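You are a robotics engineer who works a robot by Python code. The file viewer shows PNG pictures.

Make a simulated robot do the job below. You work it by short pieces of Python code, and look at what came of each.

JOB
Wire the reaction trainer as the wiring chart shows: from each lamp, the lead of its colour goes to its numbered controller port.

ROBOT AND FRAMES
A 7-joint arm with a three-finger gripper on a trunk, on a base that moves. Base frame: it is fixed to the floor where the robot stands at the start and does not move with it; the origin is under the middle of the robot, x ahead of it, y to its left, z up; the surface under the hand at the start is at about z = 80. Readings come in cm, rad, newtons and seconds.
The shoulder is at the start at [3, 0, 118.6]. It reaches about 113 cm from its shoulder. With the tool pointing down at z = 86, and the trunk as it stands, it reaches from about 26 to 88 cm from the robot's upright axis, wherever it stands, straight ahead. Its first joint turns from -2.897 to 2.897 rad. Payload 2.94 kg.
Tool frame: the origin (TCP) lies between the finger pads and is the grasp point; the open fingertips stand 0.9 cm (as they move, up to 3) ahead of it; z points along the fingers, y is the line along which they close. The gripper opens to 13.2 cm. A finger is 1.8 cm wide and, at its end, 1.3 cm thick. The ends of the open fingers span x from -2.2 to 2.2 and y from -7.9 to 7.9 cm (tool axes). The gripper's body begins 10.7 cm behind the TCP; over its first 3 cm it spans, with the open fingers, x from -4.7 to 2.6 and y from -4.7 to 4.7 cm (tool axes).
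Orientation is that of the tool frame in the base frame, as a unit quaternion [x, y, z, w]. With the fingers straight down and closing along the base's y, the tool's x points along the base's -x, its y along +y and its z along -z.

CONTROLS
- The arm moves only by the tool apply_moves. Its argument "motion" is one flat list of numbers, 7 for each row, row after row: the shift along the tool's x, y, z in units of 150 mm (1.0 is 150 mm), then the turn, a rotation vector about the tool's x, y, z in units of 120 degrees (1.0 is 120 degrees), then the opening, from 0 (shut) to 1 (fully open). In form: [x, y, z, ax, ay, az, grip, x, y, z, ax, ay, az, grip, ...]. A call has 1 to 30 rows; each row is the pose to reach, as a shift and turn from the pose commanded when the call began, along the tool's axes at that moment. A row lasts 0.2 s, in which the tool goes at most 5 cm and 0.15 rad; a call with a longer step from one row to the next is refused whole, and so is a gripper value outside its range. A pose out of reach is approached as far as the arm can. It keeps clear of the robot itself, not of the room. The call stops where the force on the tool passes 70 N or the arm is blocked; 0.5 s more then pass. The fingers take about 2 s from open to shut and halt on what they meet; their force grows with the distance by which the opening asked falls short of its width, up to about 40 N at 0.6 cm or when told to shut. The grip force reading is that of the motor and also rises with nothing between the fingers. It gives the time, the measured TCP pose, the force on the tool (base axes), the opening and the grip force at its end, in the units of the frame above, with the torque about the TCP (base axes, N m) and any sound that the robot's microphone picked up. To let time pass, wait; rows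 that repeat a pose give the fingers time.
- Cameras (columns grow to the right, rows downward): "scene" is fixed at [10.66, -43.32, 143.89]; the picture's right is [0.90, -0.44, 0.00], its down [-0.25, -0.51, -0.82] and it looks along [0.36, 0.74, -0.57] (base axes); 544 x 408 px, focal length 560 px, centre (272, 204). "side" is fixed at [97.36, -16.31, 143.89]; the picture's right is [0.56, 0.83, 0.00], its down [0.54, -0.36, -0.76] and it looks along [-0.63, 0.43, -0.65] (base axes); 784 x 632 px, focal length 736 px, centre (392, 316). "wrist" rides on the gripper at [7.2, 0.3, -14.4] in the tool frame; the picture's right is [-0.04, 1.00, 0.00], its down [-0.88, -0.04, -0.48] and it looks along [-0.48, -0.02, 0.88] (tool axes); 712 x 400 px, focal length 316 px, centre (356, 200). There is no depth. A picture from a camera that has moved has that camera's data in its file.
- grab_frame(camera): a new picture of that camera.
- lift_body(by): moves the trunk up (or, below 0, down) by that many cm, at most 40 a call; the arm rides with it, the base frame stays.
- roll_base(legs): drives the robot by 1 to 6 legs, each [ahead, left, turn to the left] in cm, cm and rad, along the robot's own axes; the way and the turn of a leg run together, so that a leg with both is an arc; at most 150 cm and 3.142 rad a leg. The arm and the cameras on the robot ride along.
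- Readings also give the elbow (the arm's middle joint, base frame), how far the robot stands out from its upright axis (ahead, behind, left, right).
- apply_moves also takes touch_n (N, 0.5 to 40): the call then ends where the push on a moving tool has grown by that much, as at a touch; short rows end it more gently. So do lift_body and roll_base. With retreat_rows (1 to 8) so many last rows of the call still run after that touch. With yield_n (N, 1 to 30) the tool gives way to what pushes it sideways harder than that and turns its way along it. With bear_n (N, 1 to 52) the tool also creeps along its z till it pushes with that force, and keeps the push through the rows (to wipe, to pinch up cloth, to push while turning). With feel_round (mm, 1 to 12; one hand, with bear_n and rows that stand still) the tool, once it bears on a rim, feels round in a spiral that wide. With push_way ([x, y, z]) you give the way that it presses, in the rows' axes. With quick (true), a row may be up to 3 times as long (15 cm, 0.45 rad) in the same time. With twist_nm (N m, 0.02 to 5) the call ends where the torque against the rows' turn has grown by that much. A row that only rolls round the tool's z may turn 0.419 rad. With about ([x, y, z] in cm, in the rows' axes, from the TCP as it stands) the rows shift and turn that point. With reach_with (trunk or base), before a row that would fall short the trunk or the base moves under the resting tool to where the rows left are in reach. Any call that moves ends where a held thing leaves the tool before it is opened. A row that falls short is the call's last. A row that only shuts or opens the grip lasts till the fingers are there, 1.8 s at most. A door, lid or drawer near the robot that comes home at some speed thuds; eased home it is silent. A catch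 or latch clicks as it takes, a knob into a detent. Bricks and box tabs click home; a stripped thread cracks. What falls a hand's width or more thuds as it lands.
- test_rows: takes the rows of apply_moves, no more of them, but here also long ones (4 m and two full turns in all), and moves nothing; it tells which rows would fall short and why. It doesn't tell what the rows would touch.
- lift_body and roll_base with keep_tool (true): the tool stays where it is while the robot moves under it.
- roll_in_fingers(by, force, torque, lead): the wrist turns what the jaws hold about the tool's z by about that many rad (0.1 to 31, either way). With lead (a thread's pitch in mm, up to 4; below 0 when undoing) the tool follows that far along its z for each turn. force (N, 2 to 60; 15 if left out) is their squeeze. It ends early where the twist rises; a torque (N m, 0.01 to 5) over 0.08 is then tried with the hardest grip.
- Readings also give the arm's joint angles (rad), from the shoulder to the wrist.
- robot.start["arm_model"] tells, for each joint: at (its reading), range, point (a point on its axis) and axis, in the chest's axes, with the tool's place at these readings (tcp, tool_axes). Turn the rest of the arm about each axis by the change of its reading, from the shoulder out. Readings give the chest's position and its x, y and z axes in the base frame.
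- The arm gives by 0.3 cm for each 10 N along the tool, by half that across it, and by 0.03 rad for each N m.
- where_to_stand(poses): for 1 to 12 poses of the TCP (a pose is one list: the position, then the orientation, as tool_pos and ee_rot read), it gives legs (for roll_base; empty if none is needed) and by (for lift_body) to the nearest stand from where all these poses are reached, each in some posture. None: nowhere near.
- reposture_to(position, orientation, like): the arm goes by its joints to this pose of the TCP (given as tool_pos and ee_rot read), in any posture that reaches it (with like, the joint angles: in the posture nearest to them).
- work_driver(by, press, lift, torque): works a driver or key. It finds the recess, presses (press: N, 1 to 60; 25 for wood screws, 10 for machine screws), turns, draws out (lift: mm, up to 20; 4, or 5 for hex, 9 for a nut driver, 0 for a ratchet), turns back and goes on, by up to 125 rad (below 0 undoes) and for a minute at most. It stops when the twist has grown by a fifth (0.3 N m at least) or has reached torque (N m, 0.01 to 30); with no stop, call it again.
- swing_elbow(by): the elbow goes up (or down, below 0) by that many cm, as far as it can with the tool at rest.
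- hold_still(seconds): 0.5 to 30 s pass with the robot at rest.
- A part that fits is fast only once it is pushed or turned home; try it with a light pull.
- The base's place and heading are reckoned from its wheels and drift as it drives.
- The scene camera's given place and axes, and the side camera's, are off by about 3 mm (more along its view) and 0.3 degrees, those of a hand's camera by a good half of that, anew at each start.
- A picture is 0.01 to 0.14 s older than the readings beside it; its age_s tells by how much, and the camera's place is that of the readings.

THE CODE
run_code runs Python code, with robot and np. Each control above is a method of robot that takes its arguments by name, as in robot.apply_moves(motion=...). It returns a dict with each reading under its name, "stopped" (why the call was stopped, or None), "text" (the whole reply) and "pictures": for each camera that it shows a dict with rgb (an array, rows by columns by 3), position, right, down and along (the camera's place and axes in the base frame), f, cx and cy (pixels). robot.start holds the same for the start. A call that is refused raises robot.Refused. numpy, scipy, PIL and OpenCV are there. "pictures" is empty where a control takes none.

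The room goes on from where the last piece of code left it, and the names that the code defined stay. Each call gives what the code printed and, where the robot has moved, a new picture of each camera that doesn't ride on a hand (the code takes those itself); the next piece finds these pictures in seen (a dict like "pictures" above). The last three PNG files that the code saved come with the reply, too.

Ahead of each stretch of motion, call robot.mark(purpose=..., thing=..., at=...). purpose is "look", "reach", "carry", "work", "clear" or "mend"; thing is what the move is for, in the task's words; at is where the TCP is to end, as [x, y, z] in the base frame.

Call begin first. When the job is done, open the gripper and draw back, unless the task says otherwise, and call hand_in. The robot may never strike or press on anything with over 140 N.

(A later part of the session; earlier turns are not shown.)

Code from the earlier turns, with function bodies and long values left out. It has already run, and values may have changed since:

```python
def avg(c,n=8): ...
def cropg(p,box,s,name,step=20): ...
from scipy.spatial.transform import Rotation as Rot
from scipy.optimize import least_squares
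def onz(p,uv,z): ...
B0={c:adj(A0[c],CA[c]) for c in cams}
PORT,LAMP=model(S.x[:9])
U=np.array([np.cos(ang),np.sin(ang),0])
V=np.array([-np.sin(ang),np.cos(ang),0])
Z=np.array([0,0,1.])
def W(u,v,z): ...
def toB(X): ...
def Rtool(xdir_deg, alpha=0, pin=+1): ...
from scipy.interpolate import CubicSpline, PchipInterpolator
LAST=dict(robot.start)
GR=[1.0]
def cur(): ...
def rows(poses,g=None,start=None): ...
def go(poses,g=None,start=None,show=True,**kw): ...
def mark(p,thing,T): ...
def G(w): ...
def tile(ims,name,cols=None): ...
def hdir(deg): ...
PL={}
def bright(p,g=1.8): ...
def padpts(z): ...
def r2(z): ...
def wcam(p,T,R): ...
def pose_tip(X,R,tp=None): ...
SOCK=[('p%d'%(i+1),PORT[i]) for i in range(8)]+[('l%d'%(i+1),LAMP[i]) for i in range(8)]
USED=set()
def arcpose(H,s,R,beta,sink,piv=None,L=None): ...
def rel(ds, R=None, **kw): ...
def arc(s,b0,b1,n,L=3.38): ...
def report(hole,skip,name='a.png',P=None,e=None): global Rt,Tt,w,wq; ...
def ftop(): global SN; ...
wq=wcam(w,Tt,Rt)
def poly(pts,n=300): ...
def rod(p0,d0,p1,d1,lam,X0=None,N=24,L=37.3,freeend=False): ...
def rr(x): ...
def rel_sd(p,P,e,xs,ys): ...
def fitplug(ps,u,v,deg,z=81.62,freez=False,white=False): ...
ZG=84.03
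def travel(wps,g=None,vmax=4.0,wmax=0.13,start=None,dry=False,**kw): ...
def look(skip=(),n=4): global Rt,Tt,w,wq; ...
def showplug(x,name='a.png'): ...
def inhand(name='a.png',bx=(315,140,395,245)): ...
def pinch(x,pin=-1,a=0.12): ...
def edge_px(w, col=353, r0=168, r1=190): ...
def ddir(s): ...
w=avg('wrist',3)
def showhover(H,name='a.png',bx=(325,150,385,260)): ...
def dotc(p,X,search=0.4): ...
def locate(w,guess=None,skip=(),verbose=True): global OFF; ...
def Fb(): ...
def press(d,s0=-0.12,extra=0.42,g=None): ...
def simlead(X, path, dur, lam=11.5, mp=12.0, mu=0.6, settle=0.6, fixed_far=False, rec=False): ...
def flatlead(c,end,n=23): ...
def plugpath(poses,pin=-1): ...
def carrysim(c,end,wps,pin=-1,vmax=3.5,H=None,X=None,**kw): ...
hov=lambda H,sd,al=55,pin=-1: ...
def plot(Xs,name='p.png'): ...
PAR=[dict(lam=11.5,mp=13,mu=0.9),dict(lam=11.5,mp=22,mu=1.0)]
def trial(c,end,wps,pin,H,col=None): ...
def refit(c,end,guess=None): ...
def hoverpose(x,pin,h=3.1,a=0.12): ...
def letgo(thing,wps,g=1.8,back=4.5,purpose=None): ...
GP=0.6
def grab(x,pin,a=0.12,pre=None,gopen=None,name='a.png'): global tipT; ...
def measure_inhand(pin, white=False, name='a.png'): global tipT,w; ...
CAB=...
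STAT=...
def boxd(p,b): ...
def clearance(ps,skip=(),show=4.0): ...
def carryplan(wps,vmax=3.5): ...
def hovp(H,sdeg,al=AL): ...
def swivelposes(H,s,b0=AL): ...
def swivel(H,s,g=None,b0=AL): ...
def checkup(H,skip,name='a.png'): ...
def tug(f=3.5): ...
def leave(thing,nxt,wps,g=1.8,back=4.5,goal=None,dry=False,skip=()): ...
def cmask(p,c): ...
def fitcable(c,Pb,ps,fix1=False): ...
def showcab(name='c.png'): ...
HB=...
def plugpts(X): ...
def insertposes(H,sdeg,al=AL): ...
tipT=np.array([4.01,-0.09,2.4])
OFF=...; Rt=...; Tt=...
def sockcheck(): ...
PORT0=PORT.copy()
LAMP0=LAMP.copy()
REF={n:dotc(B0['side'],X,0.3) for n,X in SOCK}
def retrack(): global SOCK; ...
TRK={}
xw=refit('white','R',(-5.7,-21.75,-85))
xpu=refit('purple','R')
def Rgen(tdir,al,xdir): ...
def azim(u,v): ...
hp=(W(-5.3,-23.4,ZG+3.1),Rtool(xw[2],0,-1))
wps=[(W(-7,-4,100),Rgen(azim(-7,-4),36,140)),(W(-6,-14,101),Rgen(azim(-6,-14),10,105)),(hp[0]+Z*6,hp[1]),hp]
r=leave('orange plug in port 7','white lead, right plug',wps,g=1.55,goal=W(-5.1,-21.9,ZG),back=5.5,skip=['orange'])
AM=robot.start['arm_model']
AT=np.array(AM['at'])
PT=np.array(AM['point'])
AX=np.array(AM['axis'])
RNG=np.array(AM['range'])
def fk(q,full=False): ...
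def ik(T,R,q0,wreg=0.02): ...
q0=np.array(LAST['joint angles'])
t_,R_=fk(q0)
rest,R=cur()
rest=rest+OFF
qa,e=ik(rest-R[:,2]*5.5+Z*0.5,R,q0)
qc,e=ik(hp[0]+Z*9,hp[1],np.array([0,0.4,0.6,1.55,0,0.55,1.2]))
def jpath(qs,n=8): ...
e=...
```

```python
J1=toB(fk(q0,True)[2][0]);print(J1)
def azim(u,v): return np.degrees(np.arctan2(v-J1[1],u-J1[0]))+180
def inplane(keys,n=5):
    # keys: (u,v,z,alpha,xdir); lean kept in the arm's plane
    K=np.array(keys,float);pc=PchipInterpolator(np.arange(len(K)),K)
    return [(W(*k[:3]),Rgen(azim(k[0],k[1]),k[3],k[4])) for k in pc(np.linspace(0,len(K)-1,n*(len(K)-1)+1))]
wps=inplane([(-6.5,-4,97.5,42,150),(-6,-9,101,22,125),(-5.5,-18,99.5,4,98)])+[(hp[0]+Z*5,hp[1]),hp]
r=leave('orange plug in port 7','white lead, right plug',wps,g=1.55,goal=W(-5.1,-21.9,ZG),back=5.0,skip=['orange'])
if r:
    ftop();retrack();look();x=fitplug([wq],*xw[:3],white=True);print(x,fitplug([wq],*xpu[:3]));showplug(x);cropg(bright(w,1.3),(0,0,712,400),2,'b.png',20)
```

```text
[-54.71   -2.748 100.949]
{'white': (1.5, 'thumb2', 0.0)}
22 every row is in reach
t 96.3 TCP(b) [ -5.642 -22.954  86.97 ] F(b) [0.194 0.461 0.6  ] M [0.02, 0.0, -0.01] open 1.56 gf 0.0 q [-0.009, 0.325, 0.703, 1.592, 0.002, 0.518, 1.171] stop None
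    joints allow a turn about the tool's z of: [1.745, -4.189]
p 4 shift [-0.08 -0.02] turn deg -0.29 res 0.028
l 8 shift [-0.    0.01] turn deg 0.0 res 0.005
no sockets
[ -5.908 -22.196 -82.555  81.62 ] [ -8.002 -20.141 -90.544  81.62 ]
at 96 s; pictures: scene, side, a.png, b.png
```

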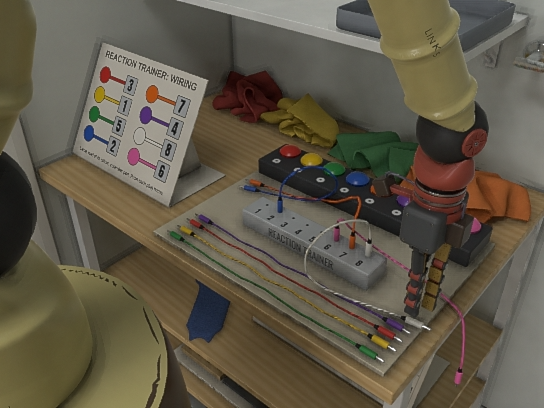

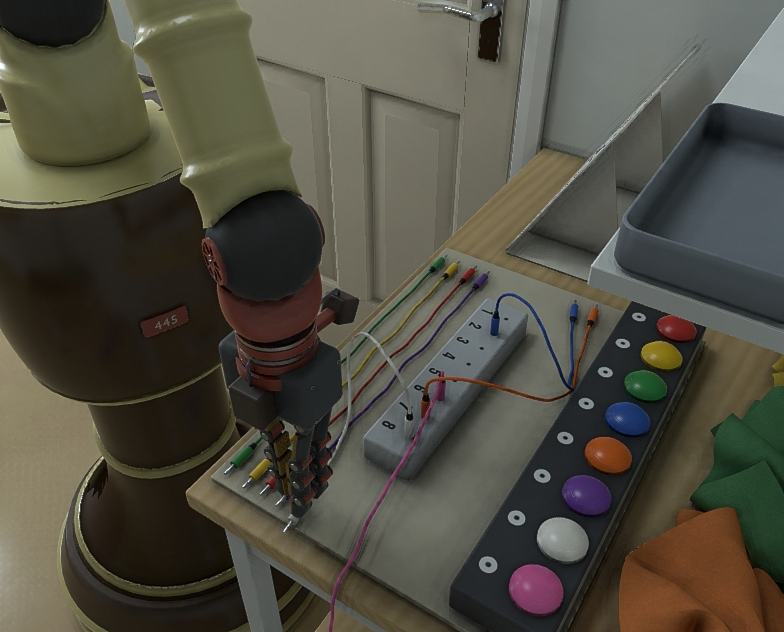

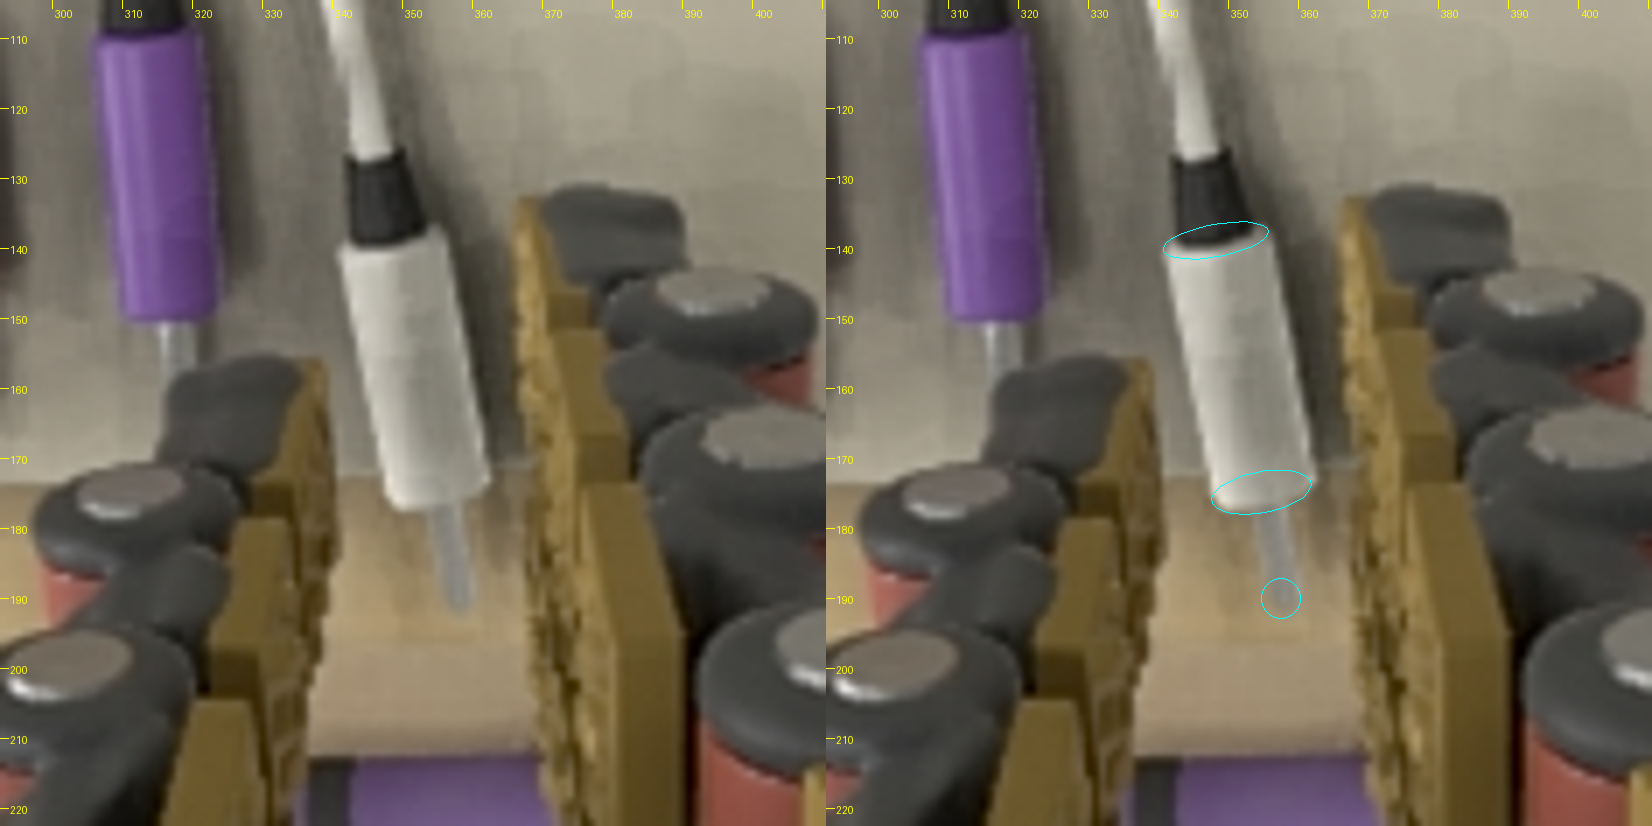

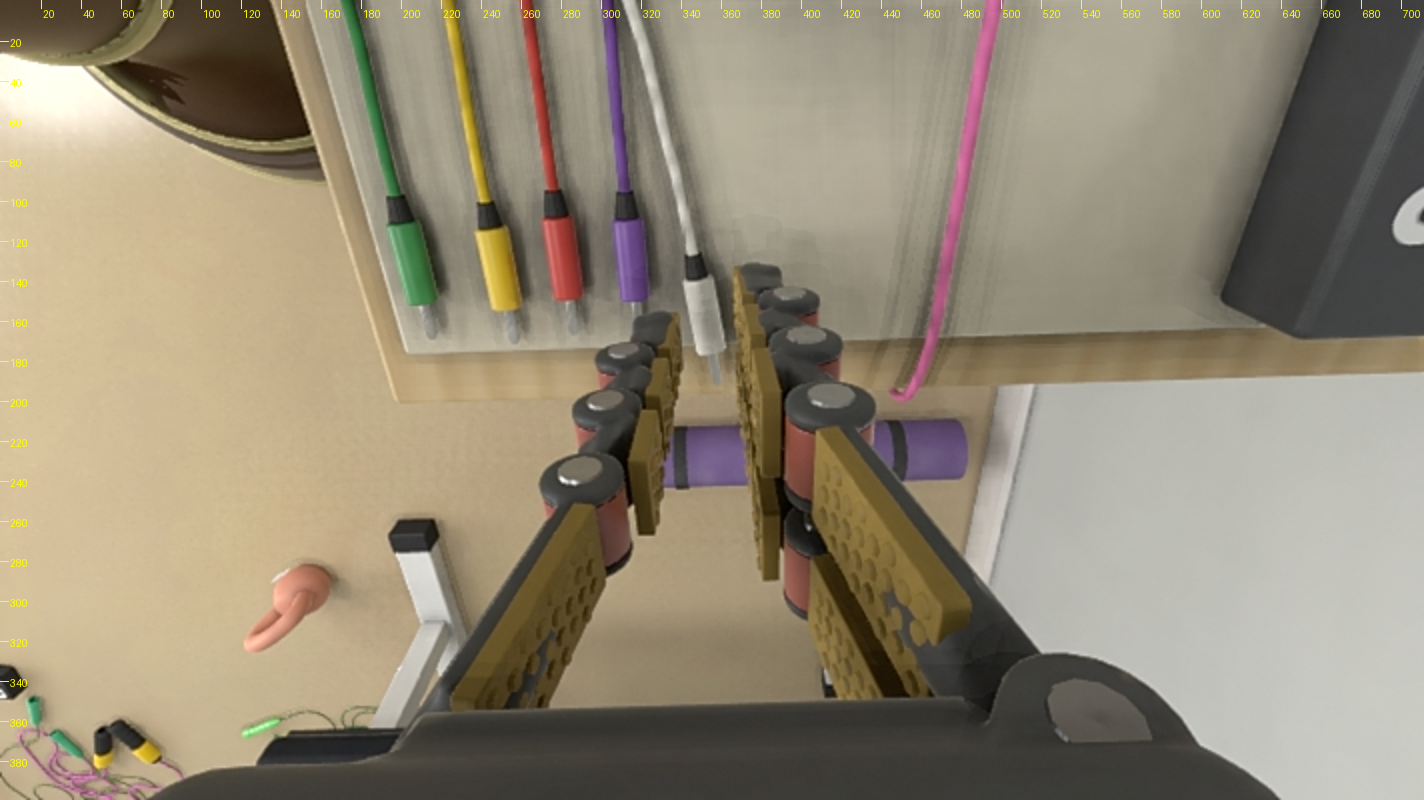

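```python
def landmark(cs,end):
    global Tt,Rt,wq,OFF
    for it in range(2):
        a=np.array([fitplug([wq],*PL[c,end][:3])[:2] for c in cs]);b=np.array([PL[c,end][:2] for c in cs]);cam=toB(wq['position']);h=cam[2]-81.62
        A_=np.zeros((2*len(cs)+1,3));A_[:-1:2,0]=1;A_[1:-1:2,1]=1;A_[:-1,2]=((a-cam[:2])/h).ravel();A_[-1,2]=0.03/0.12
        s=np.linalg.lstsq(A_,np.r_[(b-a).ravel(),0],rcond=None)[0];Tt=Tt+U*s[0]+V*s[1]+Z*s[2];wq=wcam(w,Tt,Rt)
    OFF=Tt-cur()[0];print('landmarks: off(b)',toB(Tt)-toB(cur()[0]),'res',np.abs(b-a).max().round(2))
landmark(['purple','red','yellow','green'],'R')
x=fitplug([wq],-5.72,-21.9,-83,white=True);print(x)
P=W(x[0],x[1],0);e=hdir(x[2]);R=Rtool(x[2],0,-1);n=R[:,1]
z=ZG+0.1
wp=[(1.65,.17,z+2),(1.65,.17,z+1),(1.65,.17,z+.35),(1.65,.19,z),(1.6,.5,z),(1.55,.8,z),(1.2,.68,z),(.6,.63,z),(.1,.63,z),(-.12,.63,z-.05)]
r=go([(P+e*a+n*b+Z*c,R) for a,b,c in wp],start=(Tt,Rt),touch_n=5)
w=avg('wrist',4);Tt,Rt=cur();Tt=Tt+OFF;wq=wcam(w,Tt,Rt);landmark(['yellow','green'],'R')
g_=toB(P+n*0.5);x=fitplug([wq],g_[0],g_[1],x[2],white=True);print(x,Rt.T@(W(x[0],x[1],x[3])-Tt),toB(Tt));showplug(x)
```

```text
landmarks: off(b) [0.246 0.016 0.23 ] res 0.03
[ -5.731 -21.901 -82.621  81.62 ]
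t 99.4 TCP(b) [ -5.246 -21.862  83.87 ] F(b) [-0.035 -0.854  0.4  ] M [-0.02, -0.03, -0.02] open 1.56 gf 0.1 q [-0.028, 0.377, 0.726, 1.567, 0.014, 0.469, 1.066] stop None
    joints allow a turn about the tool's z of: [1.92, -4.014]
landmarks: off(b) [0.29  0.    0.338] res 0.03
[  -4.555  -21.269 -173.201   81.62 ] [0.529 0.471 2.59 ] [ -4.956 -21.862  84.208]
at 99 s; pictures: scene, side, a.png
```

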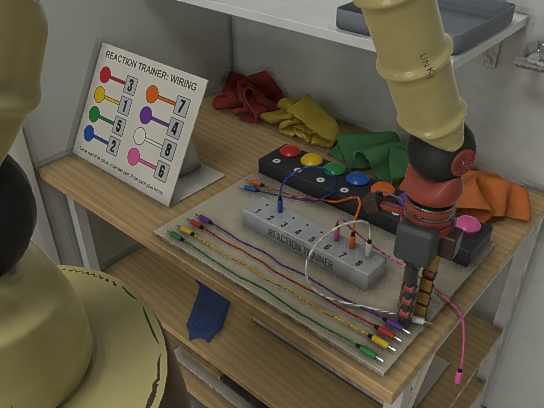

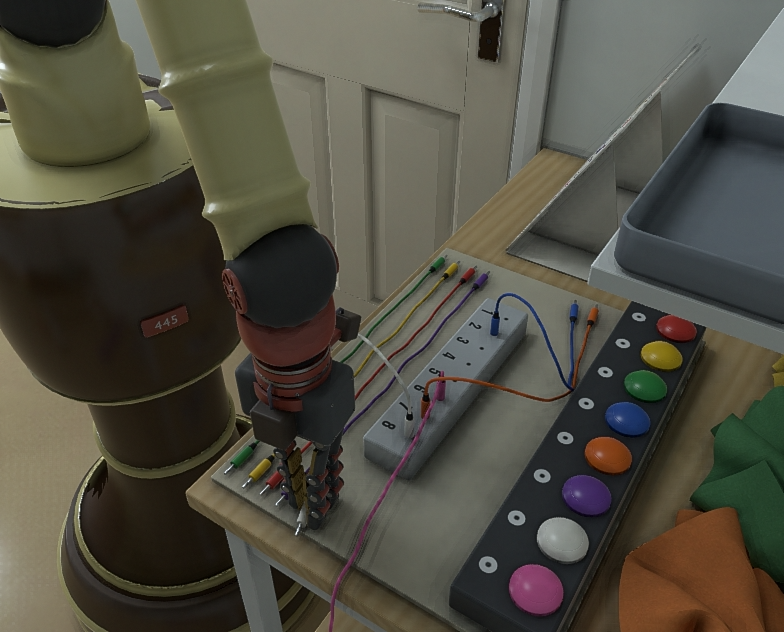

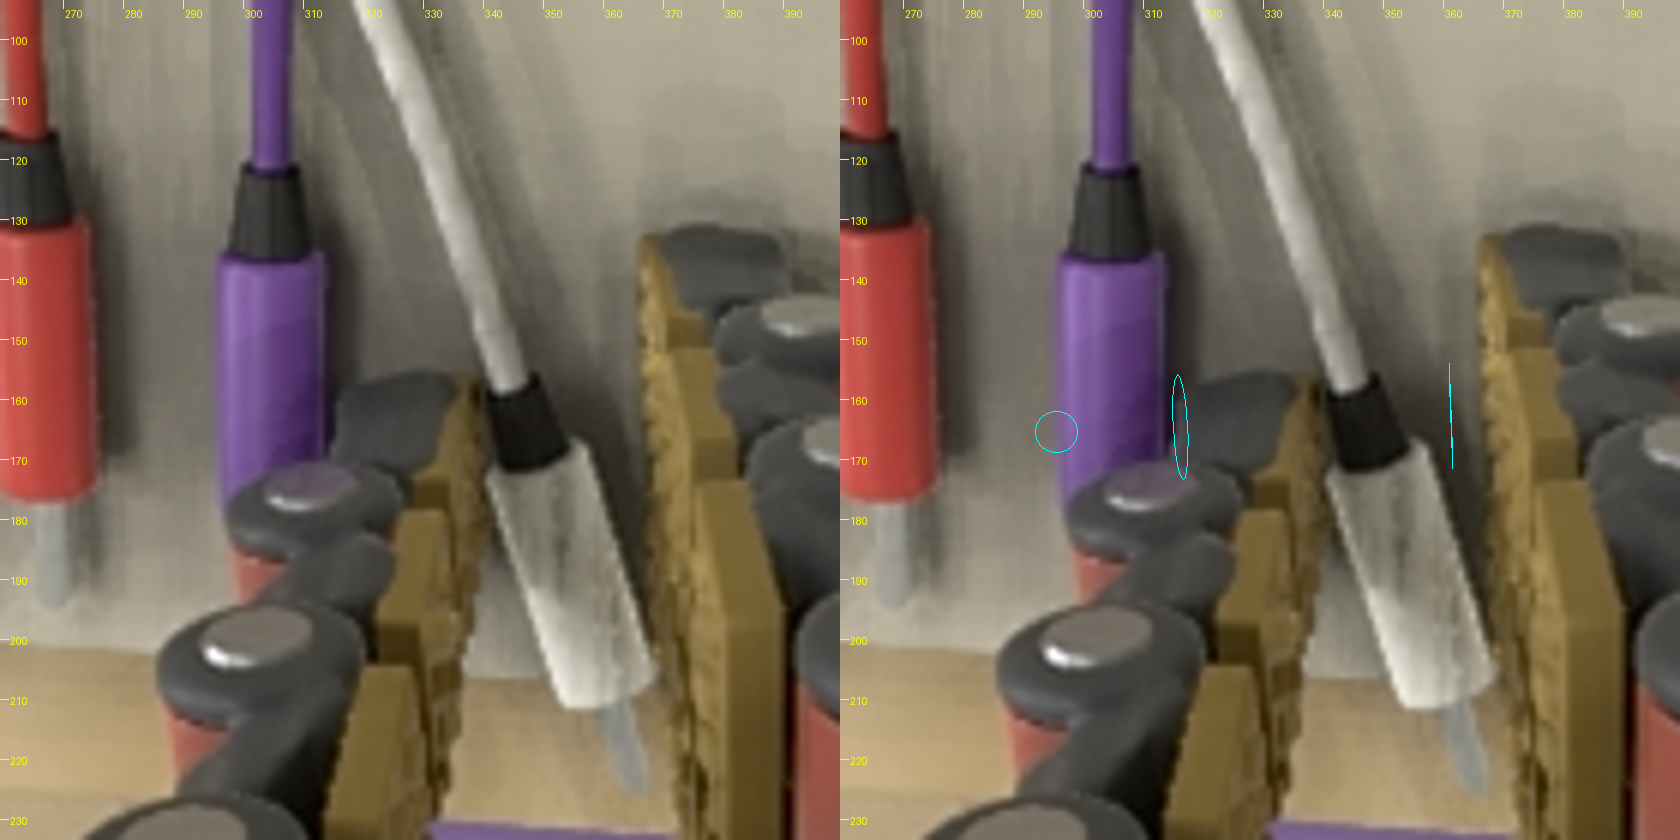

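```python
import inspect
from PIL import Image
for c in ['wrist','side','scene']:
    p=robot.grab_frame(camera=c)['pictures'][c]
    Image.fromarray(p['rgb']).save(f'/tmp/n_{c}.png')
```

```text
crop (p, box, s, name)
avg (c, n=8)
cropg (p, box, s, name, step=20)
least_squares (fun, x0, jac='2-point', bounds=(-inf, inf), method='trf', ftol=1e-08, xtol=1e-08, gtol=1e-08, x_scale=None, loss='linear', f_scale=1.0, diff_step=None, tr_solver=None, tr_options=None, jac_sparsity=None, max_nfev=None, verbose=0, args=(), kwargs=None, callback=None, workers=None)
ray (p, uv)
proj (p, X)
onz (p, uv, z)
tri (obs)
darkdot (p, uv, r=3, it=3)
ringc (p, uv, r=9)
f (L, x0, y0, s)
adj (p, x)
model (y)
res (z)
W (u, v, z)
toB (X)
ortho (p, z, box=(-22, 26, -30, 30), s=25, name=None, grid=True)
t2 (a, b, name)
Rtool (xdir_deg, alpha=0, pin=1)
row (T, R, Tc, Rc, g)
test (poses)
minimize (fun, x0, args=(), method=None, jac=None, hess=None, hessp=None, bounds=None, constraints=(), tol=None, callback=None, options=None)
cur ()
upd (r, show=True)
plan (wps, vmax=4.0, wmax=0.125, nmin=2, start=None, ease=True)
rows (poses, g=None, start=None)
go (poses, g=None, start=None, show=True, **kw)
mark (p, thing, T)
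G (w)
circ (C, e, r, n=24)
hullsd (pts, xs, ys)
body_sd (p, P, e, xs, ys, lb=None, rb=None)
drawplug (im, p, P, e, box, s, col='cyan')
viewplug (p, P, e, half=3.2, size=600, draw=True, C=None)
tile (ims, name, cols=None)
hdir (deg)
fitflat (ps, u, v, deg, z=81.6, freez=False, size=False)
bright (p, g=1.8)
nomcam ()
padpts (z)
r2 (z)
wcam (p, T, R)
pnp (p, T, R, obs, sT=0.2, sR=0.003, spx=0.3)
pose_tip (X, R, tp=None)
dotc (p, X, search=0.4)
locate (w, guess=None, skip=(), verbose=True)
arcpose (H, s, R, beta, sink, piv=None, L=None)
rel (ds, R=None, **kw)
arc (s, b0, b1, n, L=3.38)
report (hole, skip, name='a.png', P=None, e=None)
ftop ()
poly (pts, n=300)
rod (p0, d0, p1, d1, lam, X0=None, N=24, L=37.3, freeend=False)
rr (x)
rel_sd (p, P, e, xs, ys)
fitplug (ps, u, v, deg, z=81.62, freez=False, white=False)
travel (wps, g=None, vmax=4.0, wmax=0.13, start=None, dry=False, **kw)
look (skip=(), n=4)
showplug (x, name='a.png')
inhand (name='a.png', bx=(315, 140, 395, 245))
pinch (x, pin=-1, a=0.12)
edge_px (w, col=353, r0=168, r1=190)
ddir (s)
showhover (H, name='a.png', bx=(325, 150, 385, 260))
swivel (H, s, g=None, b0=55)
checkup (H, skip, name='a.png')
Fb ()
press (d, s0=-0.12, extra=0.42, g=None)
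tug (f=3.5)
simlead (X, path, dur, lam=11.5, mp=12.0, mu=0.6, settle=0.6, fixed_far=False, rec=False)
flatlead (c, end, n=23)
plugpath (poses, pin=-1)
carrysim (c, end, wps, pin=-1, vmax=3.5, H=None, X=None, **kw)
hov (H, sd, al=55, pin=-1)
plot (Xs, name='p.png')
trial (c, end, wps, pin, H, col=None)
refit (c, end, guess=None)
hoverpose (x, pin, h=3.1, a=0.12)
letgo (thing, wps, g=1.8, back=4.5, purpose=None)
measure_inhand (pin, white=False, name='a.png')
boxd (p, b)
clearance (ps, skip=(), show=4.0)
carryplan (wps, vmax=3.5)
hovp (H, sdeg, al=55)
swivelposes (H, s, b0=55)
leave (thing, nxt, wps, g=1.8, back=4.5, goal=None, dry=False, skip=())
distance_transform_edt (input, sampling=None, return_distances=True, return_indices=False, distances=None, indices=None)
map_coordinates (input, coordinates, output=None, order=3, mode='constant', cval=0.0, prefilter=True)
cmask (p, c)
fitcable (c, Pb, ps, fix1=False)
showcab (name='c.png')
plugpts (X)
insertposes (H, sdeg, al=55)
sockcheck ()
retrack ()
Rgen (tdir, al, xdir)
azim (u, v)
fk (q, full=False)
ik (T, R, q0, wreg=0.02)
jpath (qs, n=8)
inplane (keys, n=5)
landmark (cs, end)
at 99 s; pictures: n_wrist.png, n_side.png, n_scene.png
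```

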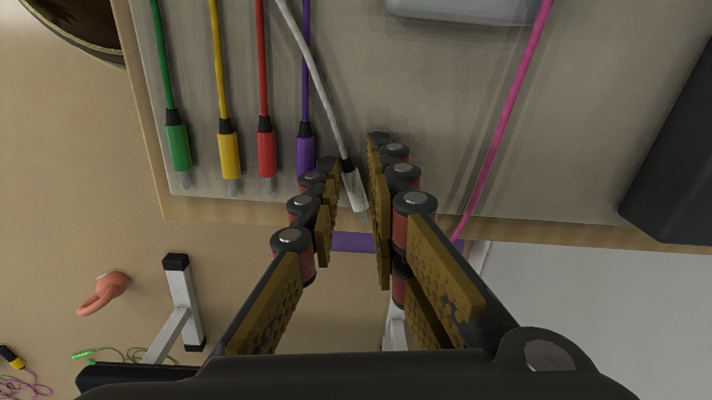

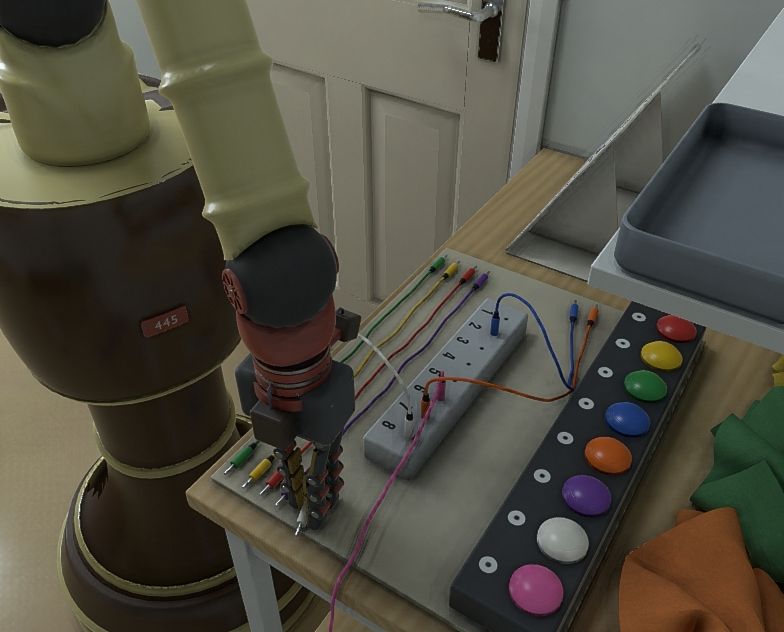

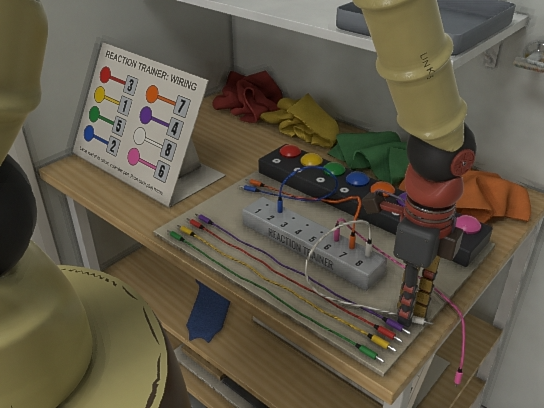

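```python
print(HB)
print('Tt',toB(Tt),'cur',toB(cur()[0]),'OFF',OFF)
for px in [(349,170),(359.5,208),(366,225)]:
    X=onz(wq,px,81.62);print(px,toB(X).round(2),((X-Tt)@Rt).round(2))
a=cropg(bright(wq,1.4),(310,130,400,240),9,None,10)
b=cropg(bright(SN['side'],1.3),(260,470,350,560),11,None,10)
p=avg('side',4);b=cropg(bright(p,1.3),(260,470,350,560),11,None,10)
tile([a,b],'a.png')
```

```text
{'fing': (-2.2, 2.2, 0, 1.8, 0.5, 2.9), 'fing2': (-2.2, 2.2, 0, 2.42, -5.2, 0.5), 'thumb': (-0.9, 0.9, -1.8, 0, 0.5, 2.9), 'thumb2': (-0.95, 0.95, -2.42, 0, -5.2, 0.5), 'pf1': (-2.2, 2.2, 0, 3.2, -8, -5.2), 'pf2': (-2.2, 2.2, 0, 4.2, -10.7, -8), 'pt1': (-0.95, 0.95, -3.2, 0, -8, -5.2), 'pt2': (-0.95, 0.95, -4.2, 0, -10.7, -8), 'body': (-4.7, 2.6, -4.7, 4.7, -17, -10.7), 'cam': (2.6, 9, -1.2, 1.8, -18, -13), 'wrist': (-3.8, 3.8, -3.8, 3.8, -24, -17)}
Tt [ -4.956 -21.862  84.208] cur [ -5.246 -21.862  83.87 ] OFF [0.267 0.113 0.338]
(349, 170) [ -5.23 -21.76  81.62] [ 0.12 -0.26  2.59]
(359.5, 208) [ -4.41 -24.25  81.62] [-2.45  0.25  2.58]
(366, 225) [ -3.89 -25.47  81.62] [-3.72  0.62  2.57]
at 99 s; pictures: a.png
```

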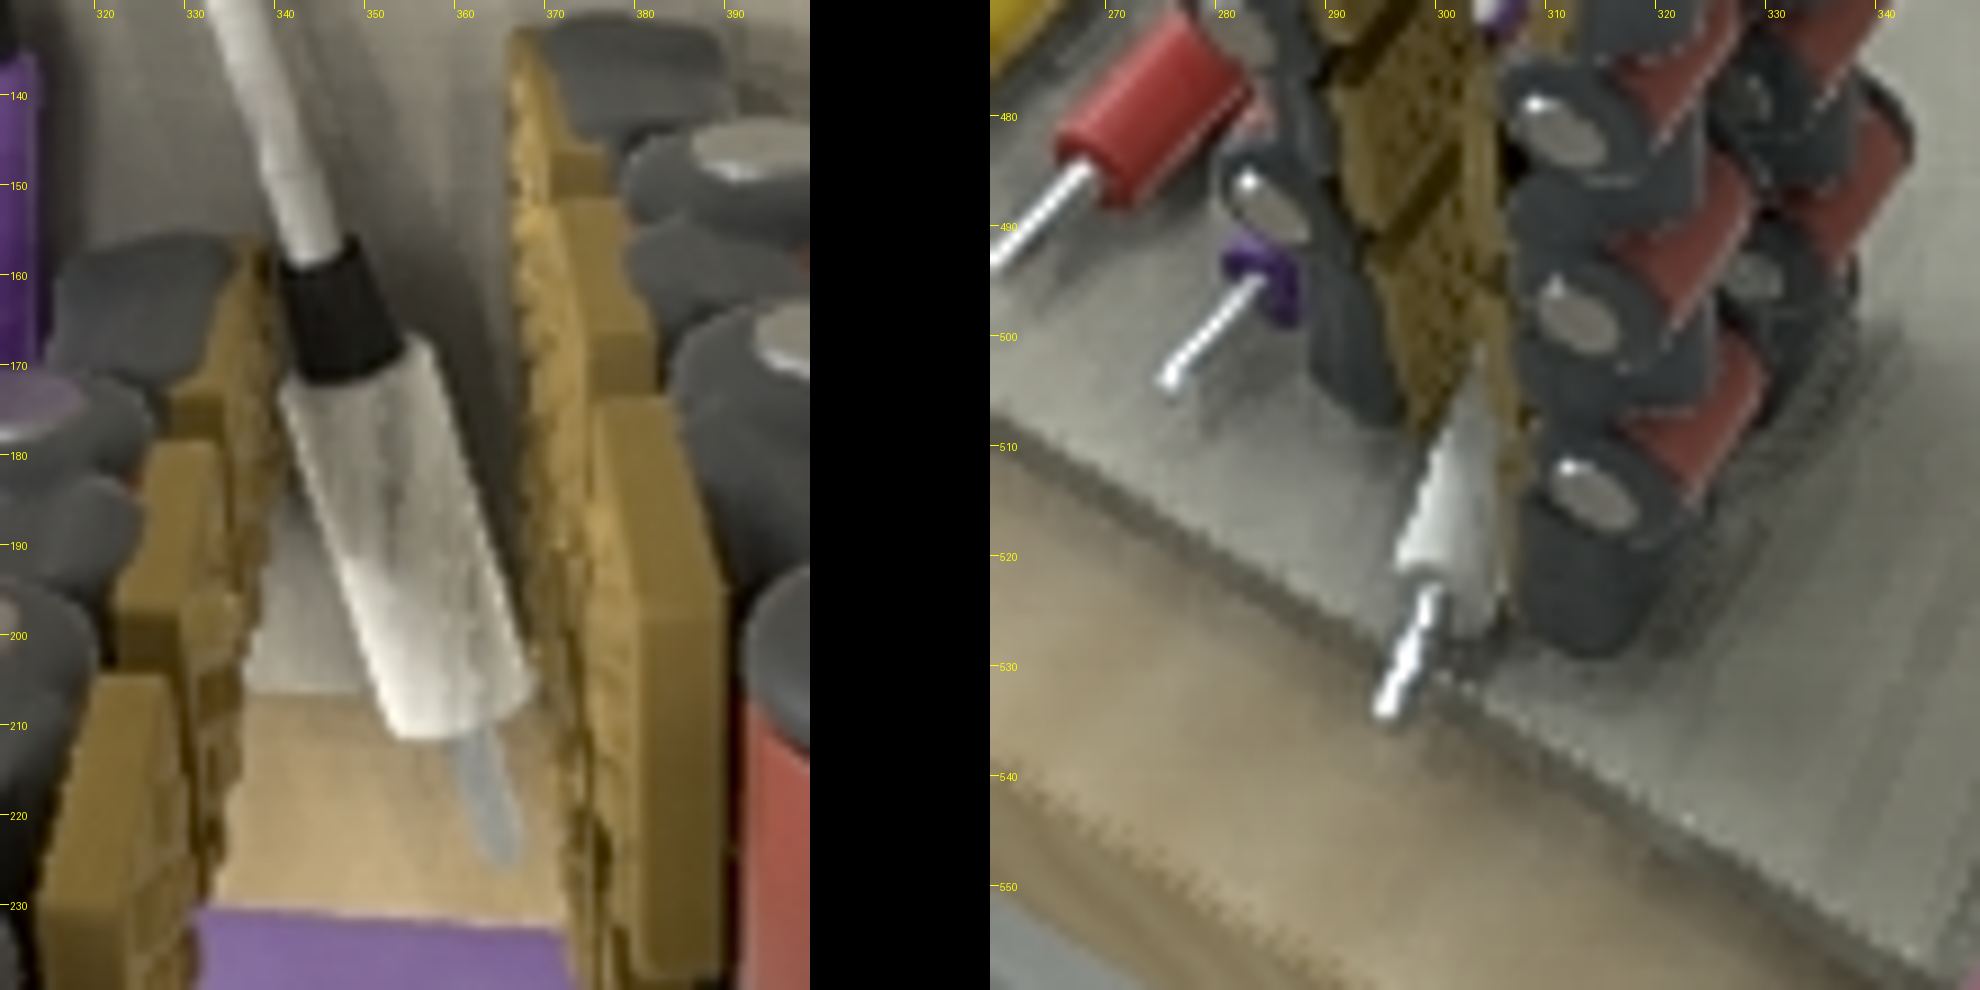

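```python
R=Rtool(-80.5,0,-1);Tg=Tt+Rt[:,0]*0.24;Tg[2]=ZG
mark('reach',"white lead's free plug",Tg)
ps=[(Tg+Z*0.1,R),(Tg+Z*0.02,R),(Tg-Z*0.04,R),(Tg-Z*0.1,R),(Tg-Z*0.11,R),(Tg-Z*0.11,R)]
r=go(ps,[GR[0]]*2+[G(GP)]*4,start=(Tt,Rt))
measure_inhand(-1,white=True)
```

```text
t 101.6 TCP(b) [ -5.194 -21.482  83.72 ] F(b) [2.508 0.027 3.   ] M [0.04, -0.05, -0.01] open 0.97 gf 26.2 q [-0.037, 0.377, 0.728, 1.567, 0.0, 0.463, 1.038] stop None
    joints allow a turn about the tool's z of: [1.92, -4.014]
a 0.15592670670747685 tipT [-3.956 -0.06   2.4  ]
at 102 s; pictures: scene, side, a.png
```

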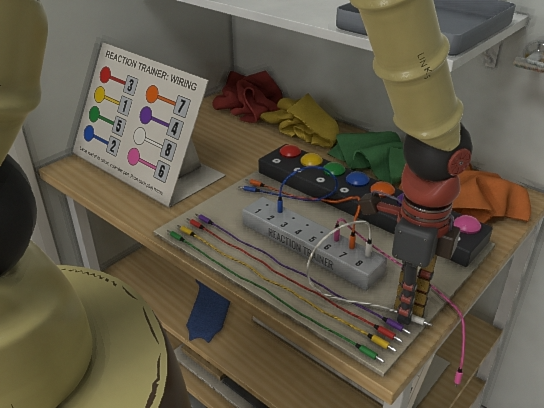

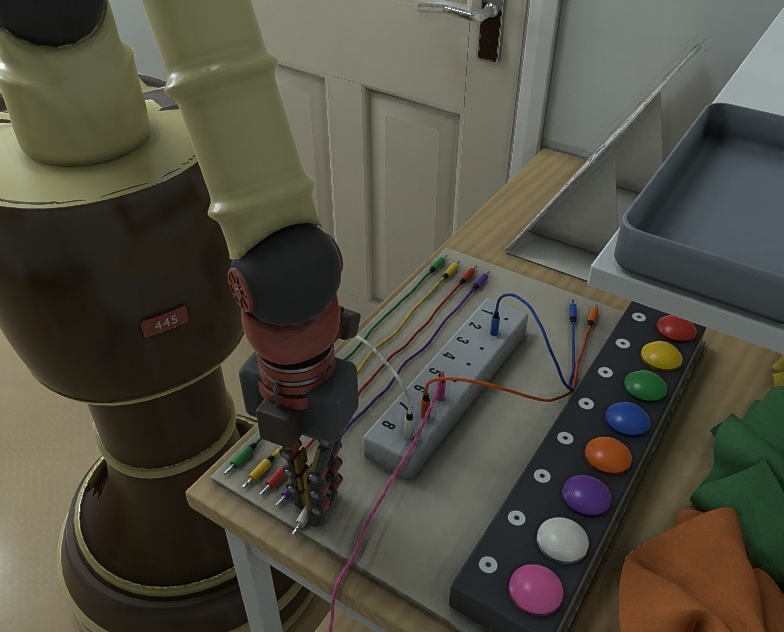

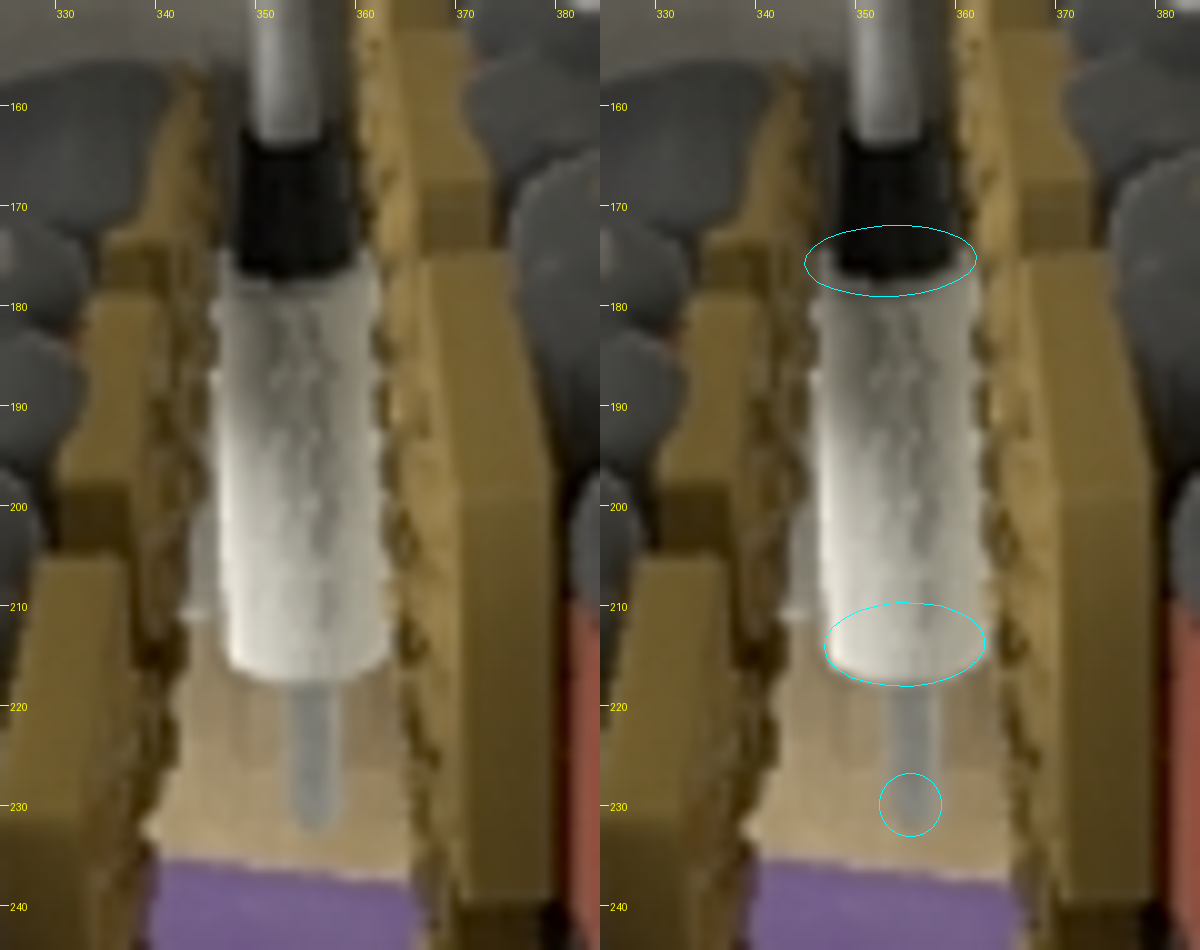

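```python
H=LAMP[6].copy();sdeg=-108;s_=hdir(sdeg)
hp=hovp(H,sdeg);print(toB(hp[0]))
wps=[(W(0.5,-20.5,91.5),Rtool(-90,15,-1)),(W(9,-16.5,92.5),Rtool(-102,42,-1))]
ps,st_=carryplan(wps+[hp]);clearance(ps,skip=('white',))
print(len(ps),robot.test_rows(motion=rows(ps,start=st_))['text'])
ip=insertposes(H,sdeg);clearance(ip,skip=('white',));print(robot.test_rows(motion=rows(ps[-3:]+ip,start=st_))['text'])
q=np.array(LAST['joint angles'])
for T,R in ps[::3]+ip:
    o=ik(T,R,q);q=o[0] if isinstance(o,tuple) else o;print(toB(T).round(1),np.round(q,2))
print(CAB['white'][::4].round(1));print(CAB['pink'][::4].round(1))
```

```text
[ 13.832 -13.515  90.227]
{'pink': (2.2, 'fing', 2.5), 'panel': (2.1, 'fing', 11.0)}
12 every row is in reach
{'panel': (0.4, 'fing', 5.0)}
every row is in reach
[ -4.9 -21.5  85.1] [-0.04  0.37  0.71  1.57 -0.    0.49  1.05]
[ -0.8 -20.8  91. ] [0.01 0.4  0.62 1.45 0.27 0.77 0.92]
[  5.2 -18.5  92.3] [0.07 0.56 0.56 1.28 0.6  1.01 0.83]
[ 11.5 -15.   91.7] [0.08 0.75 0.54 1.13 0.92 1.18 0.78]
[ 13.8 -13.5  90.2] [0.07 0.83 0.53 1.07 1.04 1.21 0.76]
[ 13.6 -13.9  89.3] [0.08 0.84 0.54 1.06 1.04 1.21 0.75]
[ 13.5 -14.5  89.5] [0.09 0.84 0.53 1.06 1.03 1.22 0.75]
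[ 13.3 -15.   89.5] [0.1  0.84 0.53 1.06 1.03 1.22 0.75]
[ 13.1 -15.7  89.3] [0.11 0.85 0.53 1.05 1.02 1.23 0.74]
[ 13.1 -15.7  88.6] [0.11 0.87 0.53 1.05 1.02 1.23 0.74]
[[ -0.  -11.1  88.1]
 [ -2.7 -10.3  93. ]
 [ -8.3  -7.5  92.2]
 [-11.1  -6.5  86.9]
 [ -9.   -9.6  82.3]
 [ -6.9 -15.7  81.4]
 [ -5.8 -21.   81.6]]
[[  0.   -4.8  85. ]
 [  0.   -4.8  89.4]
 [  0.3  -8.9  89.3]
 [  0.3 -12.9  87.9]
 [  0.5 -16.9  86.3]
 [  1.2 -20.6  84.5]
 [  2.  -24.4  82.5]
 [  2.2 -27.3  79.5]
 [  2.  -28.9  75.3]
 [  1.6 -29.7  70.9]]
at 102 s; pictures: scene, side
```

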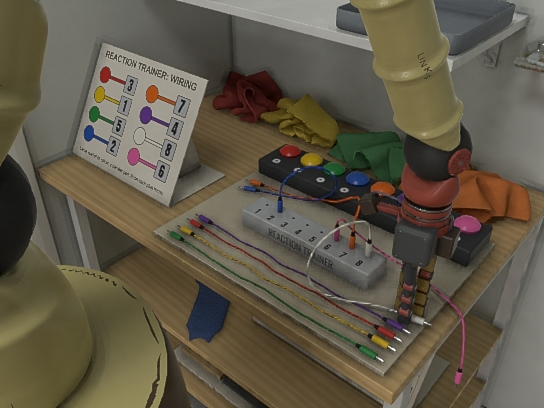

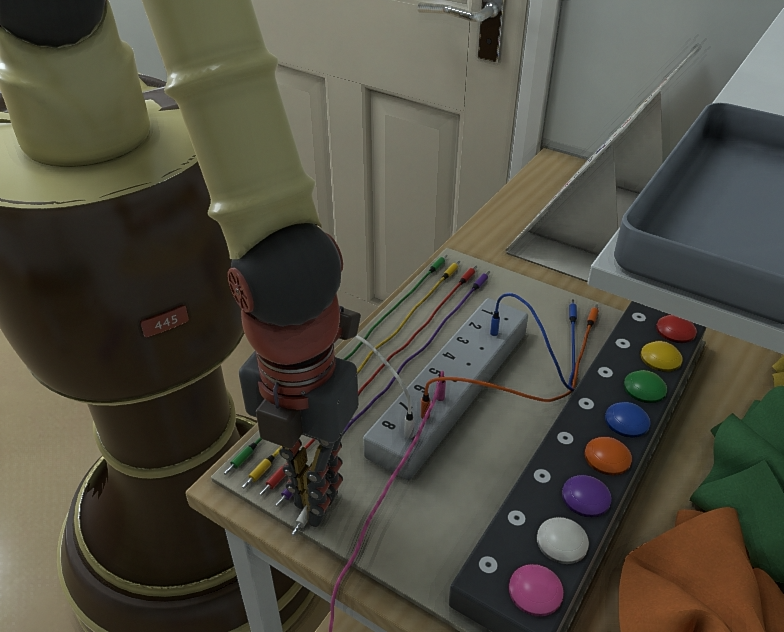

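```python
print(PAR)
def heldsim(c,ps,st,pin,H,port,**kw):
    pp=plugpath([st]+ps,pin);C=poly(CAB[c][::-1] if CAB[c][0][2]>86 else CAB[c][:0:-1],23)
    X=np.vstack([pp[0][0],C,toB(port)+[0,0,0.0]]);X[1]=pp[0][1]
    X=simlead(X,[pp[0],pp[0]],0.2,fixed_far=True,**kw)
    X1=simlead(X,pp,0.2*len(ps),fixed_far=True,**kw)
    X2=simlead(X1,[pp[-1],np.array([toB(H)+[0,0,.6],toB(H)+[0,0,3.95]]),np.array([toB(H),toB(H)+[0,0,3.35]])],1.5,fixed_far=True,**kw)
    return X,X1,X2
o=heldsim('white',ps,st_,-1,H,PORT[7],**PAR[0])
plot([(o[0],'white'),(o[1],'yellow'),(o[2],'cyan')]);print(o[2][::3].round(1))
```

```text
[{'lam': 11.5, 'mp': 13, 'mu': 0.9}, {'lam': 11.5, 'mp': 22, 'mu': 1.0}]
[[ 13.6 -14.2  84.7]
 [ 13.7 -14.2  91.4]
 [ 13.5 -14.1  96.5]
 [ 11.4 -13.6 100.9]
 [  7.  -12.5 102.9]
 [  2.5 -11.5 100.9]
 [  0.3 -11.1  96.5]
 [ -0.  -11.1  91.4]
 [ -0.1 -11.2  84.7]]
at 102 s; pictures: p.png
```

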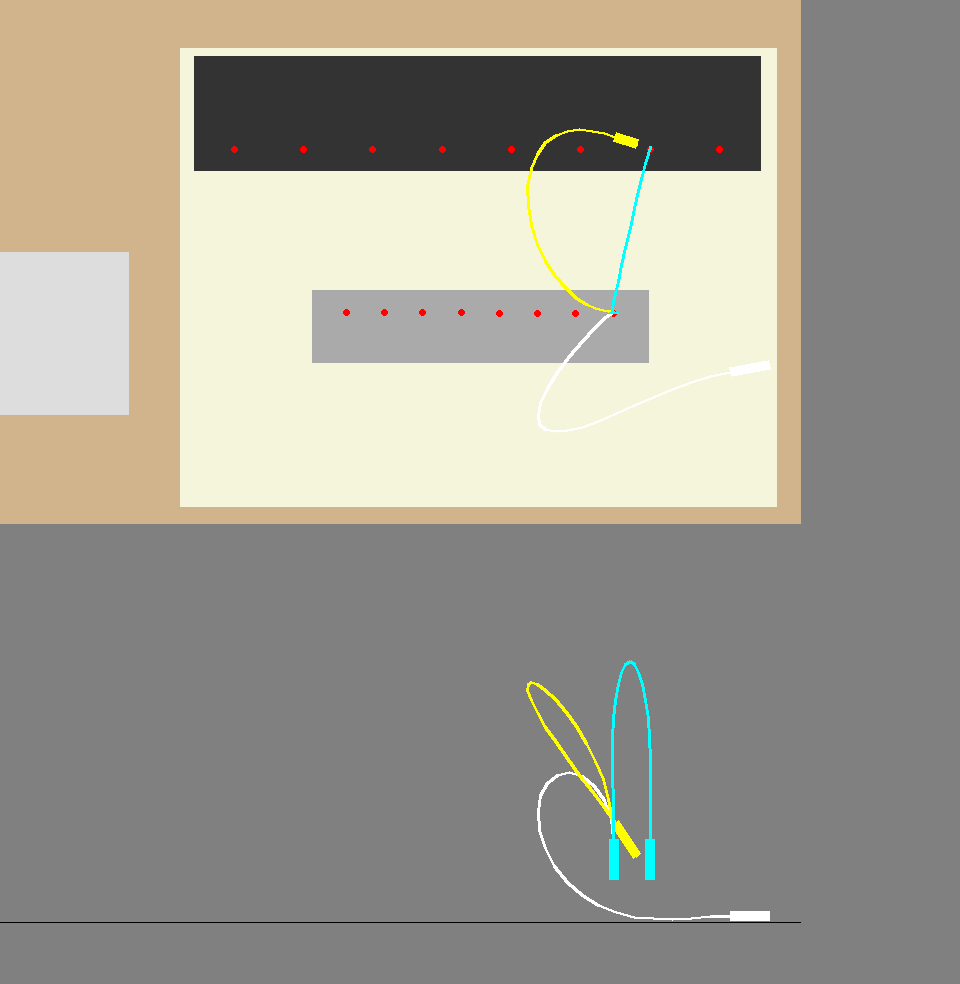

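```python
mark('carry',"white lead's plug to the white lamp",hp[0])
r=go(ps,start=st_)
look();showhover(H)
Image.fromarray(w['rgb']).save('w.png')
tip=Tt+Rt@tipT;print('tip-goal(b)',toB(tip)-toB(H-ddir(s_)))
```

```text
t 104.5 TCP(b) [ 13.484 -13.559  89.74 ] F(b) [-0.475  0.417 -0.1  ] M [0.02, 0.02, -0.01] open 0.97 gf 25.8 q [0.077, 0.817, 0.534, 1.1, 1.044, 1.204, 0.733] stop None
    joints allow a turn about the tool's z of: [2.269, -4.014]
loc ['p1', 'p3', 'p4', 'p5', 'l3', 'l4', 'l5', 'l8'] dx [-0.174 -0.251 -0.244  0.003  0.002  0.003] res 0.43 TCP [ 13.516 -13.723  89.834] off(b) [ 0.032 -0.164  0.094]
tip-goal(b) [-0.321 -0.201 -0.393]
at 104 s; pictures: scene, side, a.png, w.png
```

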